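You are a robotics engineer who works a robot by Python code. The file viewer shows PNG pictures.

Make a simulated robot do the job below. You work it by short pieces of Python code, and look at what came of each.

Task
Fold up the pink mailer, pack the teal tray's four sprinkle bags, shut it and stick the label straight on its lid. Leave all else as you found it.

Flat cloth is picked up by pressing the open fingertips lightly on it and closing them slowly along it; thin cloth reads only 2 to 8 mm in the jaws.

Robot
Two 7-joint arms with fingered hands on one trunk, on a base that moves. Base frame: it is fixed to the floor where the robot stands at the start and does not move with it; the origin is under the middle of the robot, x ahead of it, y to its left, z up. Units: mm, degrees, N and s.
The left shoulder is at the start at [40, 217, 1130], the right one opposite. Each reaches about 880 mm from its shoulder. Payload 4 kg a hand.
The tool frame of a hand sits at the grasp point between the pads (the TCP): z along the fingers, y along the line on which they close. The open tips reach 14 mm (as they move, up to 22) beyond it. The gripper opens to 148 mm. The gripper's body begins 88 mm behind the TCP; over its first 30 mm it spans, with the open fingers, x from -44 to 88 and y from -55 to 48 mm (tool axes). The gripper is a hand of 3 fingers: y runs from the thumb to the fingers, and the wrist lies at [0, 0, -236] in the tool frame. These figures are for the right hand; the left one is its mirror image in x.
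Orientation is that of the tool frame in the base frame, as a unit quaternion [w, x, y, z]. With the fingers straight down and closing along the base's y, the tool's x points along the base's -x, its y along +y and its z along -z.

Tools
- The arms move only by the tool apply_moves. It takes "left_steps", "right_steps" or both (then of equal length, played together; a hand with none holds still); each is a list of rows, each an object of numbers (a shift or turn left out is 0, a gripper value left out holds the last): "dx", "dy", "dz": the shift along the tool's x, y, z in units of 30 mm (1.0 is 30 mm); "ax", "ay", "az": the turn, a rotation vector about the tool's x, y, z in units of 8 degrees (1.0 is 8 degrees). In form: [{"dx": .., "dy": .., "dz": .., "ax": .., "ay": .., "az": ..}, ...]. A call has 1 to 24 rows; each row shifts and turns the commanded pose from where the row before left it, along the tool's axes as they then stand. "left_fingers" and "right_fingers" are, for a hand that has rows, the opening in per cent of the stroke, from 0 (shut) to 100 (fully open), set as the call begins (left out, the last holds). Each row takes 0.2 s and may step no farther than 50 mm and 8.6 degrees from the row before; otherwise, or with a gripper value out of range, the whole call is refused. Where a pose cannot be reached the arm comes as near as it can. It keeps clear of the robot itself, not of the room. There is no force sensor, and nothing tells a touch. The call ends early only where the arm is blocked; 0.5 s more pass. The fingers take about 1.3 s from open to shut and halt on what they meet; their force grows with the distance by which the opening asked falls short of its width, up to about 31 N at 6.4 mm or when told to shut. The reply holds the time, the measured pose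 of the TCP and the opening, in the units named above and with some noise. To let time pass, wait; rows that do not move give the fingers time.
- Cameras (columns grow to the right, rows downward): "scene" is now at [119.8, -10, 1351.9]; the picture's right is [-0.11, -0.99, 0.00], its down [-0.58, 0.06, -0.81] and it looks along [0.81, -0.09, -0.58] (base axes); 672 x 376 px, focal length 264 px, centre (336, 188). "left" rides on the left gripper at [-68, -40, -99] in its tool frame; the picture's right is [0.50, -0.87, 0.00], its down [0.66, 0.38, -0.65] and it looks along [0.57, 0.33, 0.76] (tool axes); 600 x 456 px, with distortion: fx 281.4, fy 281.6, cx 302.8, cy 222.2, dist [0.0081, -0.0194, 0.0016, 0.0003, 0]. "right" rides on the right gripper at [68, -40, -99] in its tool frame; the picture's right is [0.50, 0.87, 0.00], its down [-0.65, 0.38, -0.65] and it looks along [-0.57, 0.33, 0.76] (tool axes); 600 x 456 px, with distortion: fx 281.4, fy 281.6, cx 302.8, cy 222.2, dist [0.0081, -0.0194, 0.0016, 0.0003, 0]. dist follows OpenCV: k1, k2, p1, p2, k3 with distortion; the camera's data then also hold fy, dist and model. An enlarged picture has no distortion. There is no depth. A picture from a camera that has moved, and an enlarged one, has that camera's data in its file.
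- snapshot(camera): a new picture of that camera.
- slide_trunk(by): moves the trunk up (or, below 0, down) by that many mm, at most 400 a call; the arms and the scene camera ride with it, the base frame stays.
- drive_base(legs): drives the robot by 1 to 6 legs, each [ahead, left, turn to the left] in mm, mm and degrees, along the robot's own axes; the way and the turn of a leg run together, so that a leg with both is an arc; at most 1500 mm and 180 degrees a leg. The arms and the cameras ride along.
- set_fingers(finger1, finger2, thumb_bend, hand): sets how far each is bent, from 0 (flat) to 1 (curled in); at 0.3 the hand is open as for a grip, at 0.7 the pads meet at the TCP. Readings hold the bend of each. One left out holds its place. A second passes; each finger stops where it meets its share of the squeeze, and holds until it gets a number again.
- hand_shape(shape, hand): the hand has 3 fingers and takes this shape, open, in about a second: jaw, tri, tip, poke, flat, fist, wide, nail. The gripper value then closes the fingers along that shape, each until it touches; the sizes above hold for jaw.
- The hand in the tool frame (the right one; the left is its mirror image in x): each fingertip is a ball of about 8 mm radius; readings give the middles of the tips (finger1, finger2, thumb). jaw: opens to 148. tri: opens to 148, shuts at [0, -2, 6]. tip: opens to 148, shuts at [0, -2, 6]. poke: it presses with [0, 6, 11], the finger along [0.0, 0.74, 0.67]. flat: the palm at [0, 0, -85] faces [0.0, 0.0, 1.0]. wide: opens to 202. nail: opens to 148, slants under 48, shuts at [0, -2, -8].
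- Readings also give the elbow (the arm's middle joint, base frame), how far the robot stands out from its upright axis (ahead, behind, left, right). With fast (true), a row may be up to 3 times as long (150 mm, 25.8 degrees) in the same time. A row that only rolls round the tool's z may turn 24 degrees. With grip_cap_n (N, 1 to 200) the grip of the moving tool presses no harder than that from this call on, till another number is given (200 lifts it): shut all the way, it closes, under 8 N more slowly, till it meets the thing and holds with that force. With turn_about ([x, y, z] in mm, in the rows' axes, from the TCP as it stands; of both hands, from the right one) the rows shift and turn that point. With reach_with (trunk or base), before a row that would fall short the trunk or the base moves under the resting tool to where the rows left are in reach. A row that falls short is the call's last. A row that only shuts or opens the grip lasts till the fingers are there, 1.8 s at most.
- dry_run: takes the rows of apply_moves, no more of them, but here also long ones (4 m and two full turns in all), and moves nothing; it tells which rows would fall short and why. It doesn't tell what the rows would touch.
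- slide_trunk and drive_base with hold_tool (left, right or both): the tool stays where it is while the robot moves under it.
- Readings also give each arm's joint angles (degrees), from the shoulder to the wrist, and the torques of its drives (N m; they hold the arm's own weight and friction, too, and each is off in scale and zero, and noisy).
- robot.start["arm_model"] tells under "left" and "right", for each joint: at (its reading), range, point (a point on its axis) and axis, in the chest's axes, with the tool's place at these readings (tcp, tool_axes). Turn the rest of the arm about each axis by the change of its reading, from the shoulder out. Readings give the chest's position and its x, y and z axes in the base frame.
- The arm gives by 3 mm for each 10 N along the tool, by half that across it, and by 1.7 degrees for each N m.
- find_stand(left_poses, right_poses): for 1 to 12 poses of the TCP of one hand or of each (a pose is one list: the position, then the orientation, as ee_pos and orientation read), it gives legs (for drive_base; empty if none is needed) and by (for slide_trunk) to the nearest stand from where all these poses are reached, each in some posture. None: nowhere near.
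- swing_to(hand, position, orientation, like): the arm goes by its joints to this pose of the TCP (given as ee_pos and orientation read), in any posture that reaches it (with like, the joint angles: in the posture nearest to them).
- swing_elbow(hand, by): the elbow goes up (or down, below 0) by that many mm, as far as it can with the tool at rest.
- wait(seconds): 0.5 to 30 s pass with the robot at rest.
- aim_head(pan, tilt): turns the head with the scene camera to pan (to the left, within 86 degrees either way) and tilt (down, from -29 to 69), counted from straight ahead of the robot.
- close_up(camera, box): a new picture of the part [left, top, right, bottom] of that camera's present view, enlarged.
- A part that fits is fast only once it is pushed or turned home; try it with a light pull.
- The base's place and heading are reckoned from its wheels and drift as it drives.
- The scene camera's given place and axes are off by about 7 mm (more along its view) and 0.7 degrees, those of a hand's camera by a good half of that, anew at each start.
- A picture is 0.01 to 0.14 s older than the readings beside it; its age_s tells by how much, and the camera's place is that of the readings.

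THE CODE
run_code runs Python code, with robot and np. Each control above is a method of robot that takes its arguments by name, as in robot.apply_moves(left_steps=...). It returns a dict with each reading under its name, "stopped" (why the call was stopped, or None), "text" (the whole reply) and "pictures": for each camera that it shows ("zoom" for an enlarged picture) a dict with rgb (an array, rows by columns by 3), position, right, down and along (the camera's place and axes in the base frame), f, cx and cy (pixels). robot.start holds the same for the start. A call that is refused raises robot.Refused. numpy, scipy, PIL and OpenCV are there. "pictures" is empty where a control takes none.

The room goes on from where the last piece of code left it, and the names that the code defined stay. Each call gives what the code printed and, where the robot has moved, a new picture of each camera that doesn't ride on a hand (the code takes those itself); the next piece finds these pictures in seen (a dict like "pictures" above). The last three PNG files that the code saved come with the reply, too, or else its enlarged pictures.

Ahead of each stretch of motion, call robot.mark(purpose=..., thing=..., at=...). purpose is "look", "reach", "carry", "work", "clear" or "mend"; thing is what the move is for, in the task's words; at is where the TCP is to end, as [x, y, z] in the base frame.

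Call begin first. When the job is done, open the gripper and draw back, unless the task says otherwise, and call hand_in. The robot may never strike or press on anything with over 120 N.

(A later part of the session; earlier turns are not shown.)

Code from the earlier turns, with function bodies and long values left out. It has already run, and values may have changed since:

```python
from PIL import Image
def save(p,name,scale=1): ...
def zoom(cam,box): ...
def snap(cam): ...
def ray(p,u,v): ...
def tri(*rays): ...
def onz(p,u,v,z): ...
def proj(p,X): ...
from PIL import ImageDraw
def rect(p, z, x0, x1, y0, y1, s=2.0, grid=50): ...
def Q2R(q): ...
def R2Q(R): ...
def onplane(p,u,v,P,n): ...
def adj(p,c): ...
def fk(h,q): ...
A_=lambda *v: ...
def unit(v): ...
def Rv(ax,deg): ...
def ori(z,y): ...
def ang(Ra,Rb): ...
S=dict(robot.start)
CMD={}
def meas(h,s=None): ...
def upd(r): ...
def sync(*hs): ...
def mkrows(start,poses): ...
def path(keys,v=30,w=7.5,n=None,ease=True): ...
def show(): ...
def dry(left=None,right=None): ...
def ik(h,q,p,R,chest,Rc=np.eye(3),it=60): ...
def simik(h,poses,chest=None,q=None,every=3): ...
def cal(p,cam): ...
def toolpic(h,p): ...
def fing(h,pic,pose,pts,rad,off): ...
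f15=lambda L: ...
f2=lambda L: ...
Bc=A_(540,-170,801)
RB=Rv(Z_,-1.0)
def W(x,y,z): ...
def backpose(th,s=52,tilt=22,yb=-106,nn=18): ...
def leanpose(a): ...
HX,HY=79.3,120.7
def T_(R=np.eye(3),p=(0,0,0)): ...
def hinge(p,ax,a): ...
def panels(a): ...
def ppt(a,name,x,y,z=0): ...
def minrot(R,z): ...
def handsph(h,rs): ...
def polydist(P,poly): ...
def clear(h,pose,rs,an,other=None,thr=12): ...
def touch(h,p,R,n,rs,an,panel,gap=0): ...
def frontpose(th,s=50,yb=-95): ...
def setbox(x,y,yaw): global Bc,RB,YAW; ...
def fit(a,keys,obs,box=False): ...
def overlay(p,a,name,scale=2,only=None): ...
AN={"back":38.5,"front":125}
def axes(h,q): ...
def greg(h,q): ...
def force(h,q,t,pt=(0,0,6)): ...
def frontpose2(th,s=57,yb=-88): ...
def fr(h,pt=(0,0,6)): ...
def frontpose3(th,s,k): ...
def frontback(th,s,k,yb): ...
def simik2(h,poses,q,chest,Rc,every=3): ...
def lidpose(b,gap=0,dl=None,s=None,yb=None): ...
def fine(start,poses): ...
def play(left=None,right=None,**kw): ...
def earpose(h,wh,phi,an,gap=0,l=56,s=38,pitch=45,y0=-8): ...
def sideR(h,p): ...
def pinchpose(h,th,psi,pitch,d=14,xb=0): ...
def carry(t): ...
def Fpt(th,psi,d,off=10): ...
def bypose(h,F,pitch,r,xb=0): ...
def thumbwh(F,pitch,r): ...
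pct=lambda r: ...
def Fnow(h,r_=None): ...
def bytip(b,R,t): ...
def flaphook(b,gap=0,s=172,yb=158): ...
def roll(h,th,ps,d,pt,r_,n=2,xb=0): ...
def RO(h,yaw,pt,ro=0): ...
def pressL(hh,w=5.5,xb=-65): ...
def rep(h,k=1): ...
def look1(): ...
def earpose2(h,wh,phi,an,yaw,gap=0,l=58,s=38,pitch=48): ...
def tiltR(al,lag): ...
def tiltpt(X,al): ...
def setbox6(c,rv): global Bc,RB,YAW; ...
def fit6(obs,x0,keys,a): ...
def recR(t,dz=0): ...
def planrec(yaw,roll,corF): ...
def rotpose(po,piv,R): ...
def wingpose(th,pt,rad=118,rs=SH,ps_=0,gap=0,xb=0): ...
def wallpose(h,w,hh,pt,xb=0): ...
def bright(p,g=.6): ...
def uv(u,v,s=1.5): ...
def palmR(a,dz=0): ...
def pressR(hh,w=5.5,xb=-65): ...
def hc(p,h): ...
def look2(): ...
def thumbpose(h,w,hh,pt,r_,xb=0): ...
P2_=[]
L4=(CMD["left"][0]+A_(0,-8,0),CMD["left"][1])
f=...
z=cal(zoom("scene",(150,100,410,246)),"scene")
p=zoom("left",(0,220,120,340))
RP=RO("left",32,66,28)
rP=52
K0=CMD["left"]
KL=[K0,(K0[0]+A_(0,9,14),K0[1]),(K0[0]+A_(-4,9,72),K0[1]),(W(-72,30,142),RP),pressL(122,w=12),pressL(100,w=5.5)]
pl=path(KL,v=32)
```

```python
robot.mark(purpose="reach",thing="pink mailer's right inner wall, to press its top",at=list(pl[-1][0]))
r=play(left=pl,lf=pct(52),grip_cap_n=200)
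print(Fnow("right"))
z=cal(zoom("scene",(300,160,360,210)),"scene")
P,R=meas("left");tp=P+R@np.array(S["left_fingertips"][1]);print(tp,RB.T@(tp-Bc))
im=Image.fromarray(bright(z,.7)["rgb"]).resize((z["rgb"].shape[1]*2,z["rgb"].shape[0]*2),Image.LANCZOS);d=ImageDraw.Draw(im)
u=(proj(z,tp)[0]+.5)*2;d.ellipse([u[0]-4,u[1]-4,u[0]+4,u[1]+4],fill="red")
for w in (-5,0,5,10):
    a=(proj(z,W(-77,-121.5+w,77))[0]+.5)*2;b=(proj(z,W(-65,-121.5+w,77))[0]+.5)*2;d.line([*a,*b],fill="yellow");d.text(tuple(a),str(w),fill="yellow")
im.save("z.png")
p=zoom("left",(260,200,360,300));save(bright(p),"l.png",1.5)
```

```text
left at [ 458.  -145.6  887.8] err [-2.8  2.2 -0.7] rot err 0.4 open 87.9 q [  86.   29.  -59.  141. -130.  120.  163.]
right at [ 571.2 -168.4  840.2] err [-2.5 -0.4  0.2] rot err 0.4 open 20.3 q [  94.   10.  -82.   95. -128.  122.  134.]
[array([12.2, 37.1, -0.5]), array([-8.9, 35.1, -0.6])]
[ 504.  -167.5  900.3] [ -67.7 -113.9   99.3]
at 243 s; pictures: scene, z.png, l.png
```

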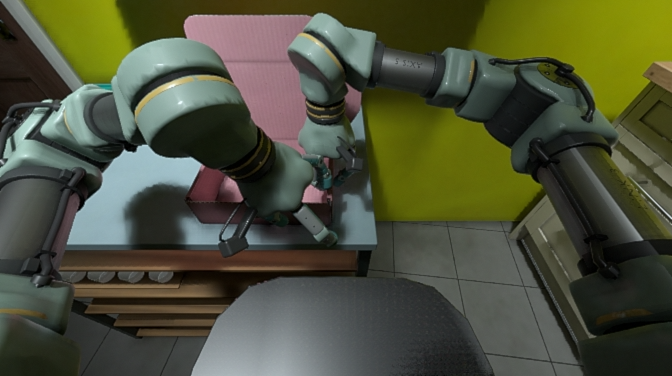

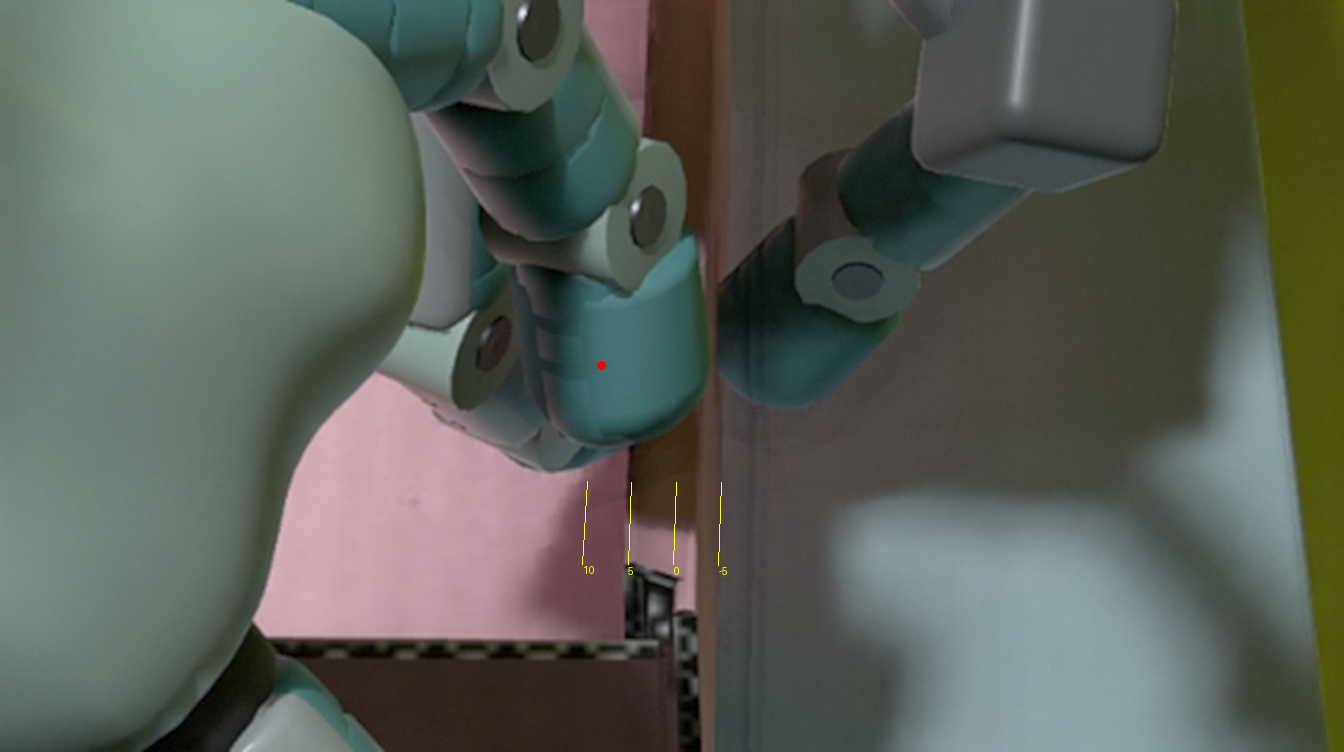

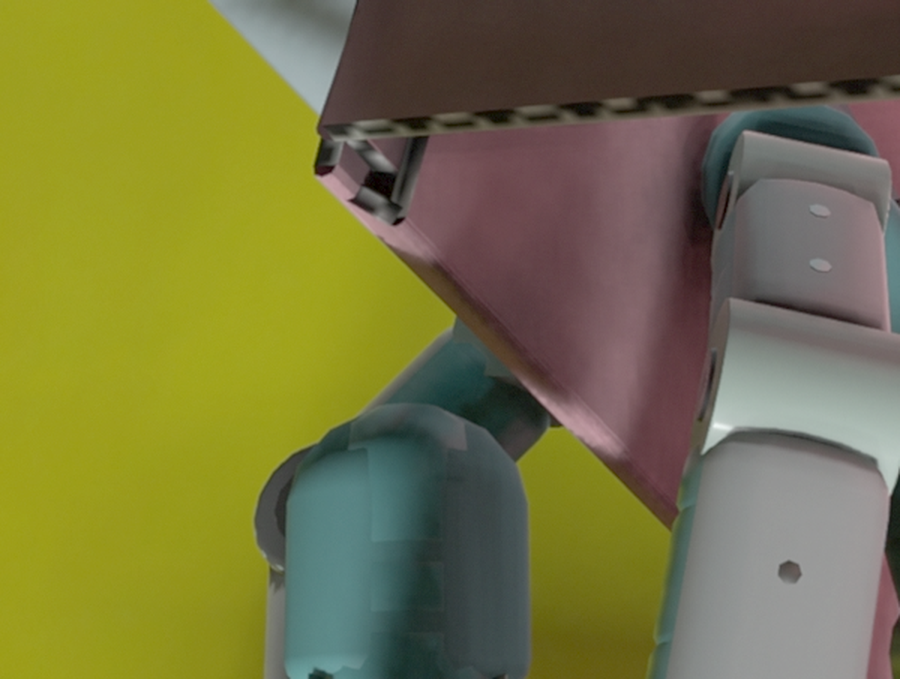

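```python
robot.mark(purpose="work",thing="pink mailer's right inner wall, press tabs home",at=list(pressL(62)[0]))
r=play(left=[pressL(88,w=4.3),pressL(79,w=4.5),pressL(71,w=6.3),pressL(65,w=7)],quiet=True);rep("left");print(Fnow("right"),fr("right"))
def look1():
    z=cal(zoom("scene",(300,160,360,210)),"scene");save(bright(z,.7),"z.png",1.5)
    p=zoom("left",(260,200,360,300));save(bright(p),"l.png",1.5)
look1()
```

```text
[ -68.6 -124.9   84. ] [45.1 38.6  4.2] F [  7.2  -2.  -22.5] err [-2.5  0.5 10. ]
[array([ 8.9, 36.6, -0. ]), array([-13.4,  33.7,  -0.6])] [-3.   6.3  0.5]
at 245 s; pictures: scene, z.png, l.png
```

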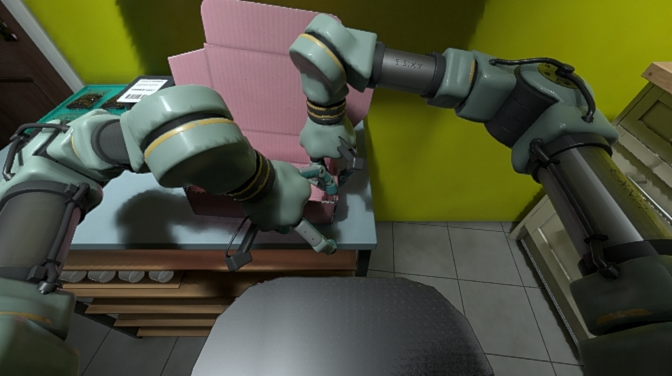

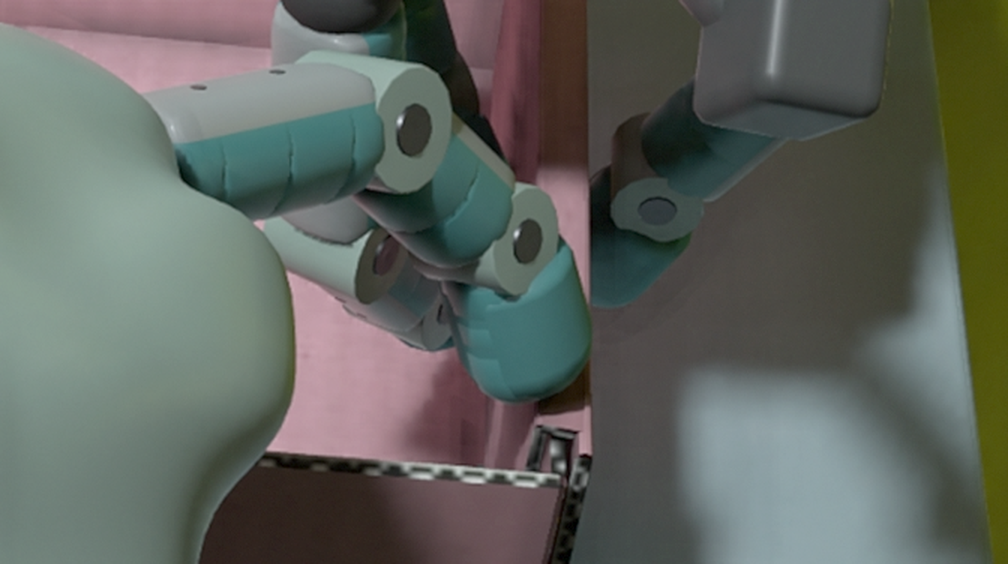

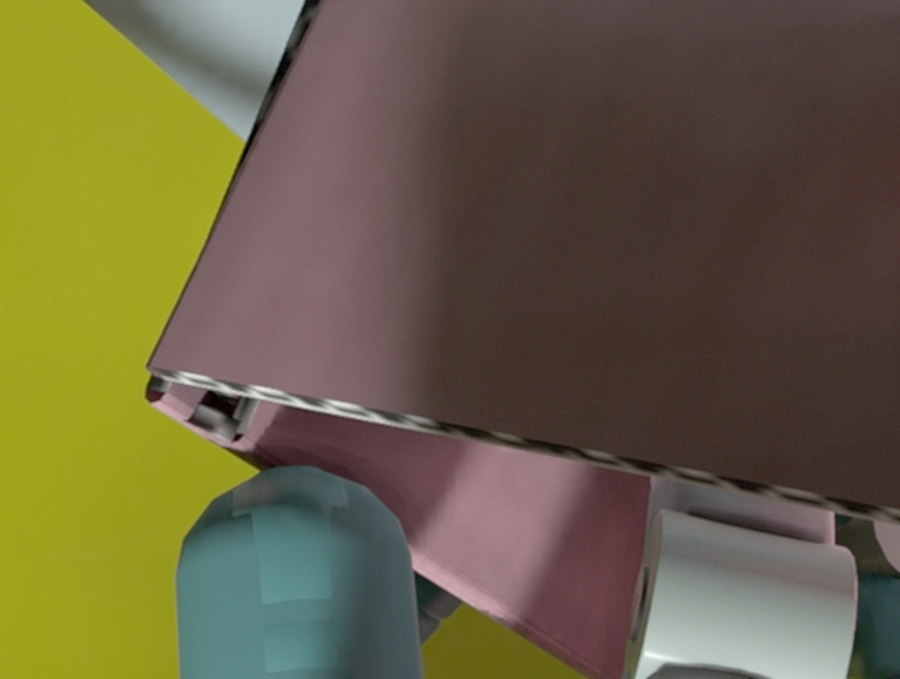

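```python
r=play(left=[pressL(64,w=10),pressL(60,w=11)],quiet=True);rep("left");print(Fnow("right"),fr("right"))
look1()
```

```text
[ -66.3 -118.4   81.1] [46.7 35.5  5.4] F [  6.    0.1 -32. ] err [-1.6  0.2 12.5]
[array([10.9, 36.9, -0.8]), array([-10.7,  33.3,  -1.8])] [-3.   3.6 -0.2]
at 246 s; pictures: scene, z.png, l.png
```

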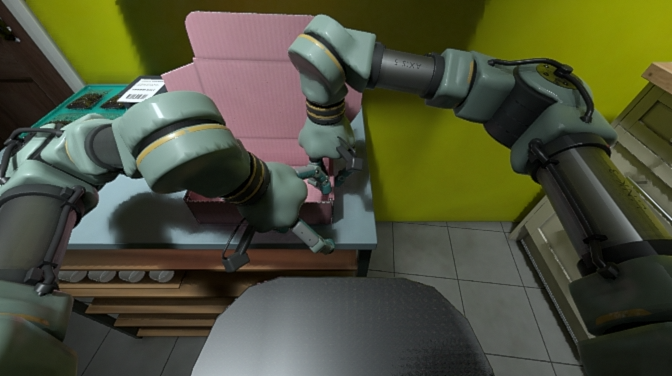

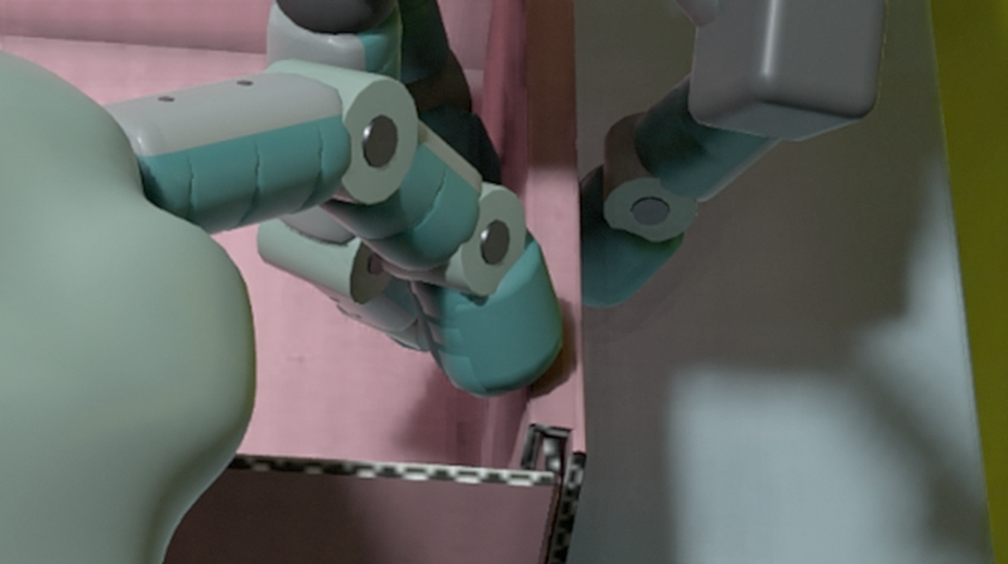

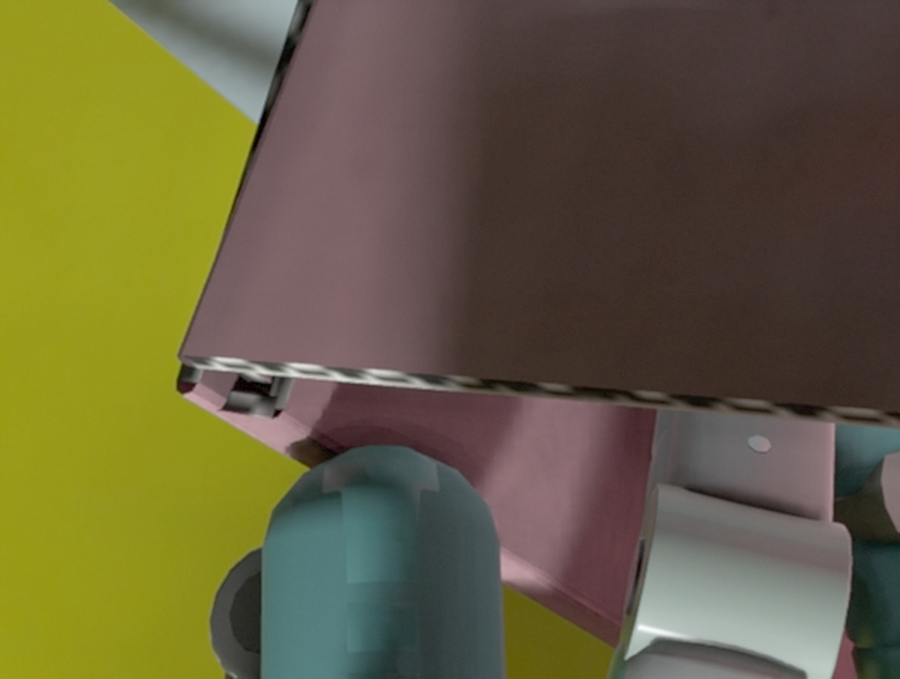

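```python
robot.mark(purpose="clear",thing="pink mailer's right wall",at=list(pressL(112,w=18)[0]))
r=play(left=[pressL(74,w=9),pressL(92,w=9),pressL(112,w=18)],quiet=True);rep("left");print(Fnow("right"),fr("right"))
robot.mark(purpose="work",thing="pink mailer's right inner wall, check that the tabs hold",at=list(CMD["right"][0]))
R2=(CMD["right"][0]+A_(0,1.5,0),CMD["right"][1])
r=play(right=[R2,R2,R2],rf=pct(32),quiet=True);print(Fnow("right"),S["right_opening"])
z=cal(zoom("scene",(300,160,360,210)),"scene");save(bright(z,.7),"z.png",1.5)
p=zoom("left",(250,170,390,280));save(bright(p),"l.png",1.5)
p=snap("right");save(bright(p),"r.png",1.2)
```

```text
[ -68.1 -101.5  111. ] [43.5 25.   6.2] F [-0.9  0.6  0.3] err [-1.7  1.2 -0. ]
[array([13.1, 36.6, -1.6]), array([-7.2, 35.5, -1.5])] [-0.2  1.6  0.6]
[array([23.8, 33.7, -1.4]), array([-22.5,  33.5,  -1.7])] 48.0
at 248 s; pictures: scene, z.png, l.png, r.png
```

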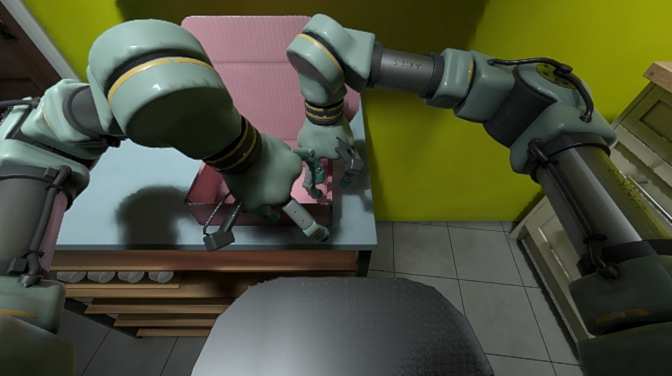

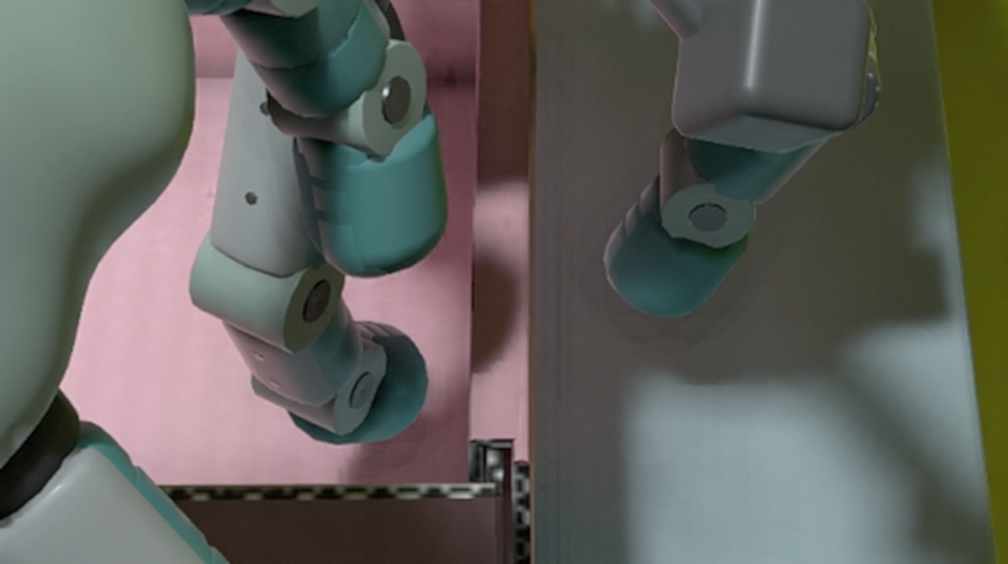

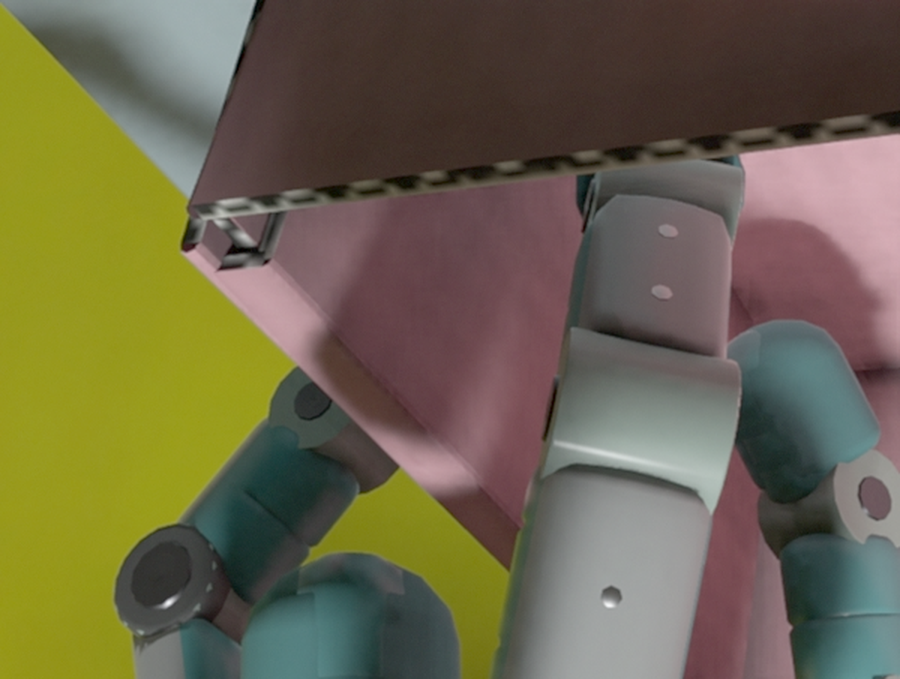

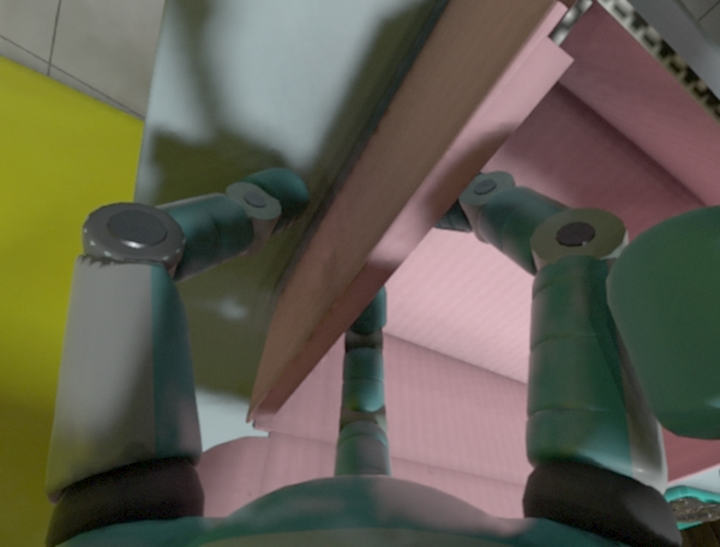

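```python
def topL(hh,w=5.5,r_=45,xb=2): return bypose("left",(w,hh),90,r_,xb)
K0=CMD["left"];R0=CMD["right"]
KL=[K0,(W(-100,-45,128),K0[1]),(W(-45,70,130),RO("left",12,80,10)),topL(108,w=8)]
pl=path(KL,v=34);n=len(pl)
Rup=(R0[0]+A_(-5,-4,80),R0[1])
pr=[R0]*2+path([R0,Rup],n=n-2)
for i,(po,pq) in enumerate(zip(pl,pr)):
    s=clear("left",po,(50,)*3,AN,other=("right",pq,(32,)*3))
    if s: print(i,RB.T@(po[0]-Bc),s)
dry(pl,pr)
robot.mark(purpose="reach",thing="pink mailer's left wall",at=list(pl[-1][0]))
r=play(left=pl,right=pr,lf=pct(45))
z=cal(zoom("scene",(150,100,410,246)),"scene");overlay(z,AN,"z.png",2)
p=snap("left");save(bright(p),"l.png",1.5)
p=snap("right");save(bright(p),"r.png",1.5)
```

```text
0 [-107.9  -69.9  112.3] hand:9(f2T/f1p)
1 [-99.9 -44.6 128. ] hand:16(f2T/palm)
2 [-88.9 -16.6 129. ] hand:34(f2d/palm)
every row is in reach
left fingertips at the last pose, as now bent (base frame): [[527.0, 57.0, 910.0], [617.0, 57.0, 911.0], [572.0, 135.0, 911.0]]
right fingertips at the last pose, as now bent (base frame): [[541.0, -156.0, 916.0], [593.0, -156.0, 915.0], [567.0, -203.0, 915.0]]
left at [572.1  83.7 916.8] err [-2.9  1.7  1.8] rot err 0.5 open 72.5 q [ 105.   51.  -83.  105. -126.  134.   97.]
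right at [ 567.  -170.6  922.4] err [-1.7 -0.1  2.4] rot err 0.4 open 48.6 q [ 103.    9.  -79.   91. -122.  127.  130.]
at 251 s; pictures: scene, z.png, l.png, r.png
```

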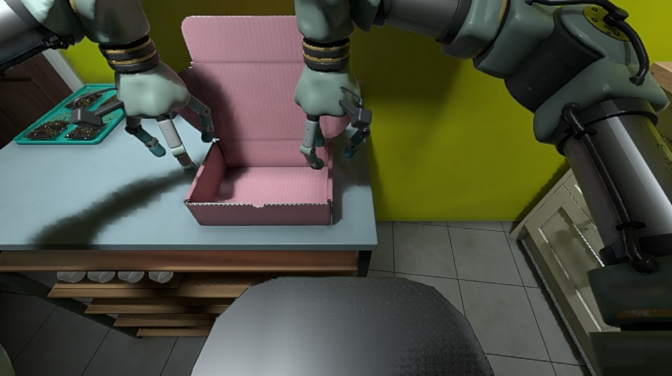

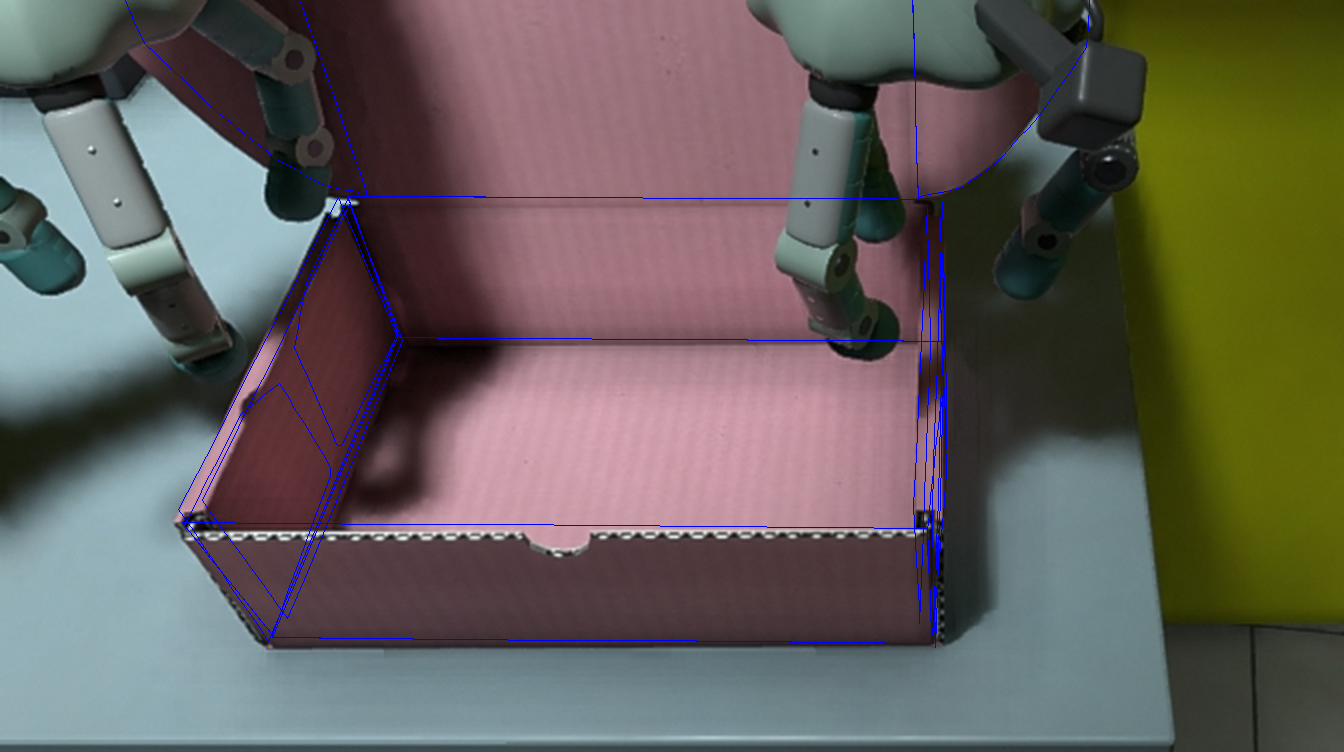

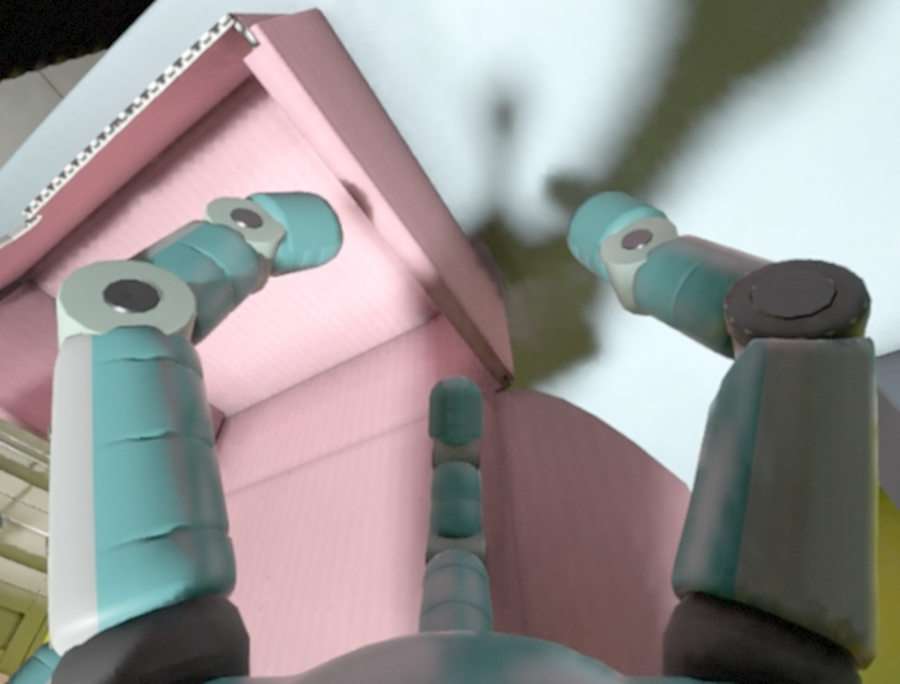

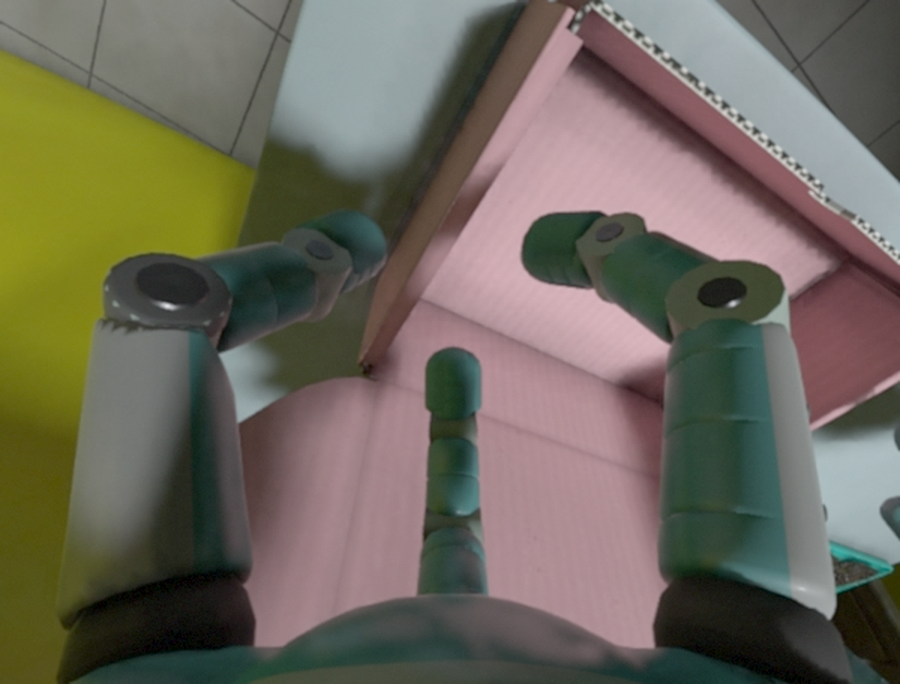

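```python
z=cal(zoom("scene",(200,160,250,212)),"scene");save(bright(z,.5),"z.png",2)
p=zoom("right",(510,160,580,230));save(bright(p,.5),"r.png",1.3)
p=zoom("left",(0,165,70,235));save(bright(p,.5),"l.png",1.3)
```

```text
at 251 s; pictures: z.png, r.png, l.png
```

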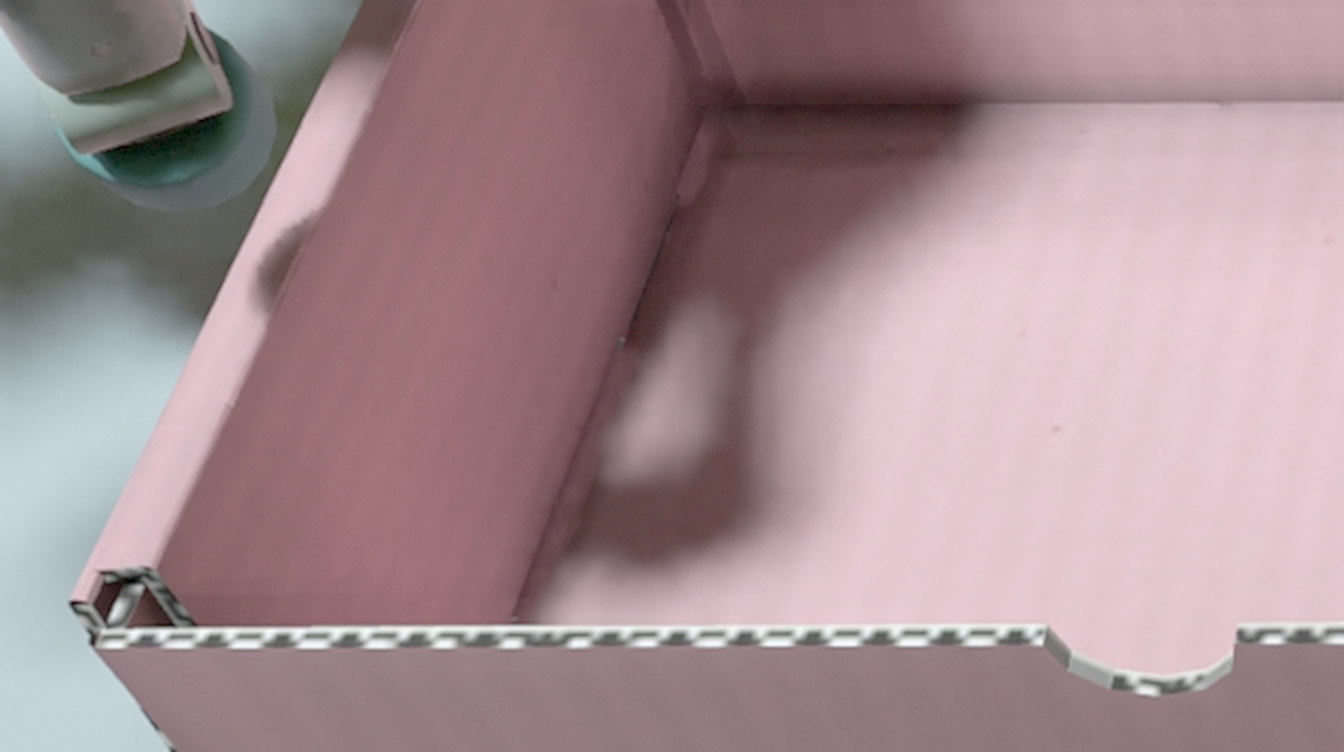

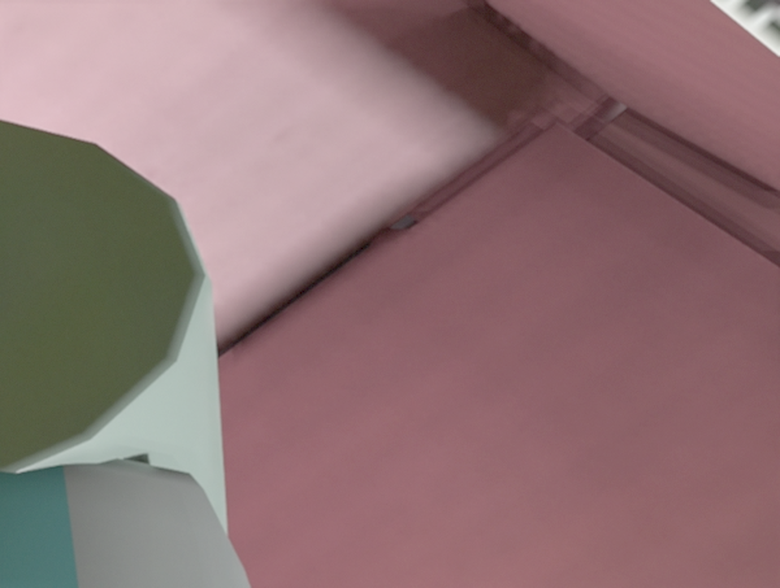

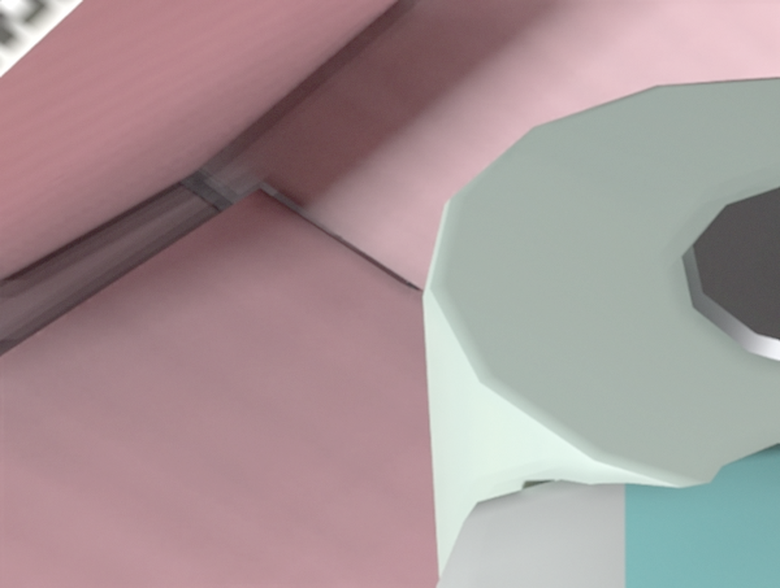

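```python
pl_=hc(snap("left"),"left");zs=cal(zoom("scene",(150,100,410,246)),"scene")
obs=[(zs,2,"front",-HX-73.5,120,184,535),(zs,2,"front",-HX-73.5,-120,928,534),(zs,2,"base",-HX,HY,272,646),(zs,2,"base",-HX,-HY,933,644)]
fit(AN,["front"],obs,box=True)
for zz_ in (877,878.5):
    a=onz(pl_,*uv(246,60),zz_);b=onz(pl_,*uv(498,384),zz_);print(RB.T@(a-Bc),RB.T@(b-Bc))
print(Fnow("left"),[RB.T@(meas("left")[0]+meas("left")[1]@np.array(t)-Bc) for t in S["left_fingertips"]])
X=tri(ray(pl_,*uv(246,60)),ray(z,*uv(152,567,2)));print(RB.T@(X[0]-Bc),X[1])
```

```text
{'front': 84.9} [570.4 -54.  801. ] 0.3 [-4.4 -1.1  1.9 -0.6 -0.3 -1.1  3.1  0.7]
[-79.4 116.9  76. ] [ 76.6 117.4  76. ]
[-79.2 117.5  77.5] [ 75.1 118.1  77.5]
[array([  5.7, 109.9,   3.1]), array([-61.9, 110.4,   2.5])] [array([-36. , 116.2, 109.8]), array([ 42.2, 115.4, 109.9]), array([  2.5, 183.4, 110.4])]
[-78.6 115.4  74.3] [1.2019922637180125, 1.2019922637181588]
at 251 s; pictures: 526_zoom.png
```

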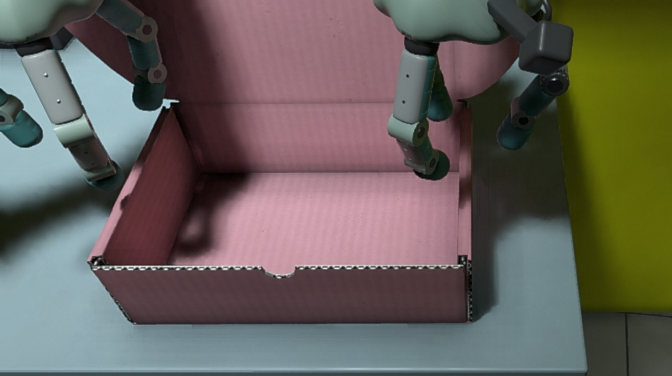

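```python
T0=CMD["left"];dn=lambda dz,dy=1:(T0[0]+A_(0,dy,-dz),T0[1])
robot.mark(purpose="work",thing="pink mailer's left inner wall, press tabs fully home",at=list(dn(38)[0]))
r=play(left=[dn(14),dn(24),dn(32),dn(39)],quiet=True)
print(fr("left",(0,22,6)),Fnow("left"),S["left_fingertips"])
z=cal(zoom("scene",(175,160,250,225)),"scene");save(bright(z,.5),"z.png",1.5)
p=zoom("right",(510,160,580,230));save(bright(p,.5),"r.png",1.3)
```

```text
[  0.6   0.6 -26.2] [array([ 6.4, 83.9,  1.2]), array([-60.9,  82.1,   1. ])] [[-38.0, 21.0, 3.8], [38.6, 22.2, 5.1], [-0.3, -45.7, 5.7]]
at 252 s; pictures: scene, z.png, r.png
```

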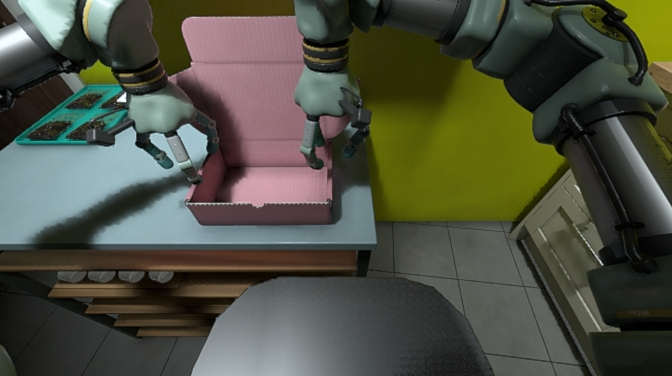

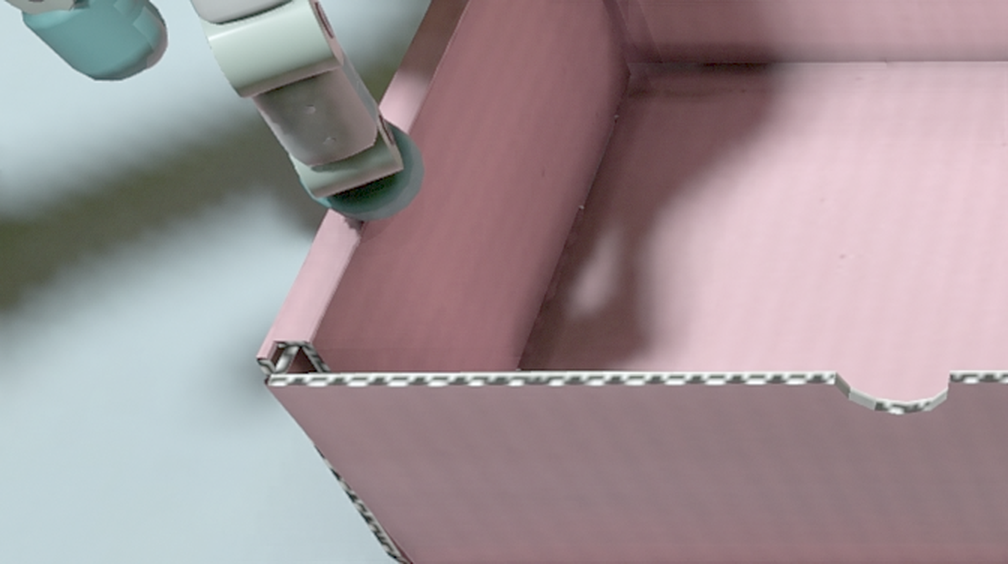

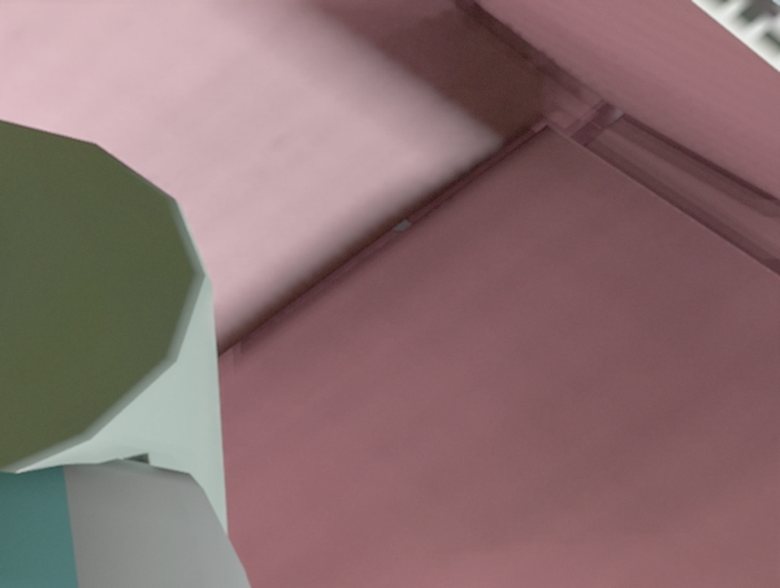

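```python
r=play(left=[dn(45,1.5)],quiet=True)
print(fr("left",(0,22,6)),Fnow("left"))
p=zoom("right",(510,160,580,230));save(bright(p,.5),"r0.png",1.3)
H=bypose("left",(19,36),90,45,22)
KL=[dn(30,1),dn(19,-2),(dn(17,-13)[0]+A_(6,0,0),T0[1]),(H[0]+A_(-6,-1,26),H[1]),H]
for po in KL: print(RB.T@(po[0]-Bc),clear("left",po,(45,)*3,AN))
robot.mark(purpose="reach",thing="pink mailer's left wall, to draw the box toward the tray",at=list(H[0]))
r=play(left=KL,quiet=True)
print(Fnow("left"))
p=zoom("right",(510,160,580,230));save(bright(p,.5),"r.png",1.3)
z=cal(zoom("scene",(175,160,250,225)),"scene");save(bright(z,.5),"z.png",1.5)
```

```text
[  1.5  -0.3 -40.5] [array([ 6.9, 83.4,  1.4]), array([-60.9,  81.7,   1.4])]
[  5.3 136.9  84. ] feL:-3(f1T) beL:-2(f2T) oL:-3(f1T) iL:-10(f1T)
[  5.3 133.9  95. ] feL:7(f1T) beL:8(f2T) oL:5(f1T) iL:2(f1T)
[ 11.2 122.9  97. ] iL:9(f1T)
[ 16. 124.  68.] lid:8(f2K) feL:9(f1T) beL:9(f2T) oL:10(f2T) iL:2(f2T)
[ 22. 125.  42.] back:4(f2m) lid:0(f2K) feL:8(f1T) beL:8(f2T) dL:9(f2K) oL:10(f2T) iL:2(f2T)
[array([19.3, 40.2, 18.5]), array([-48.6,  41. ,  18. ])]
at 255 s; pictures: scene, r0.png, r.png, z.png
```

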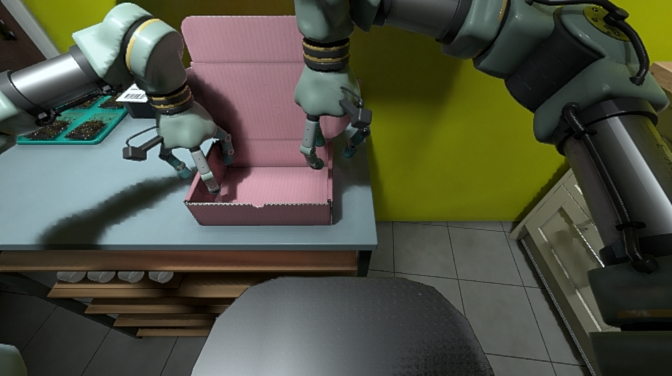

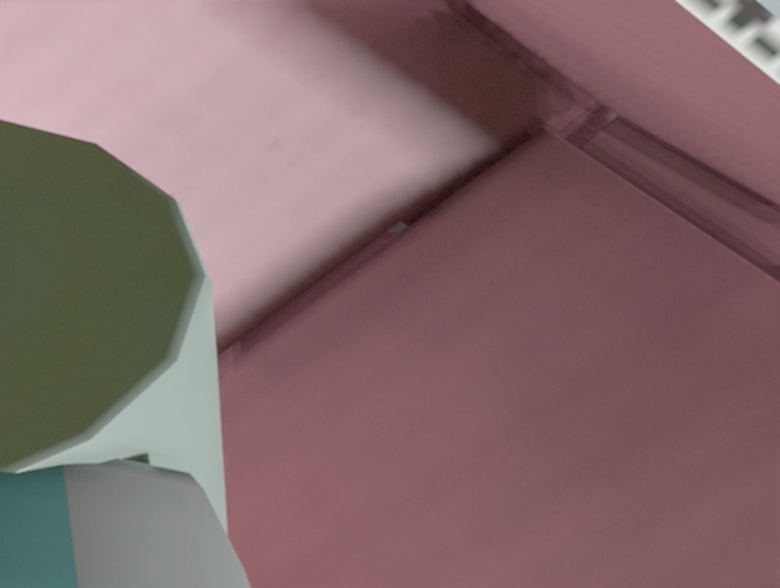

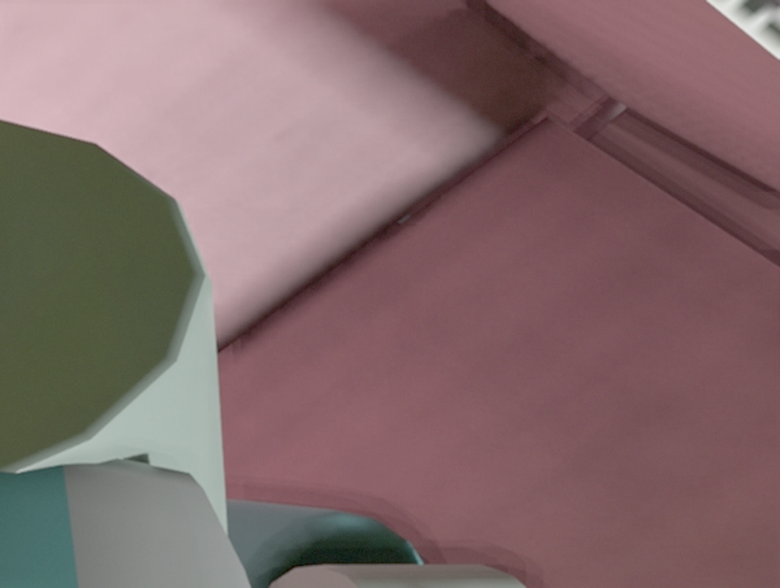

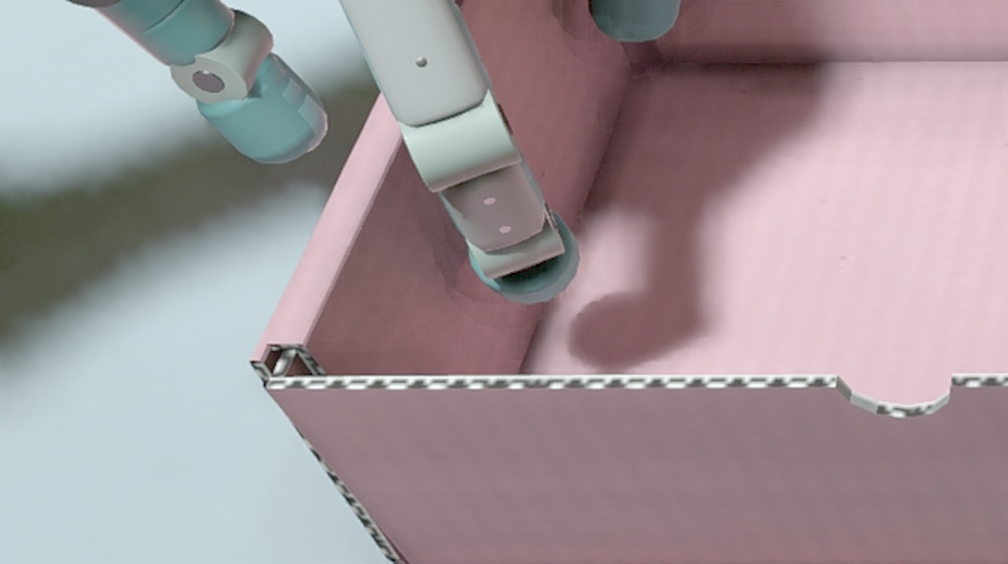

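```python
print(S["robot x, y, heading"],S["chest position"])
zt=cal(zoom("scene",(10,75,150,154)),"scene");save(zt,"z.png",2)
rect(zt,812,700,1060,380,680,s=2.5).save("t.png")
```

```text
[110.2, -194.6, -0.1] [118.3, -193.3, 1006.9]
at 255 s; pictures: z.png, t.png
```

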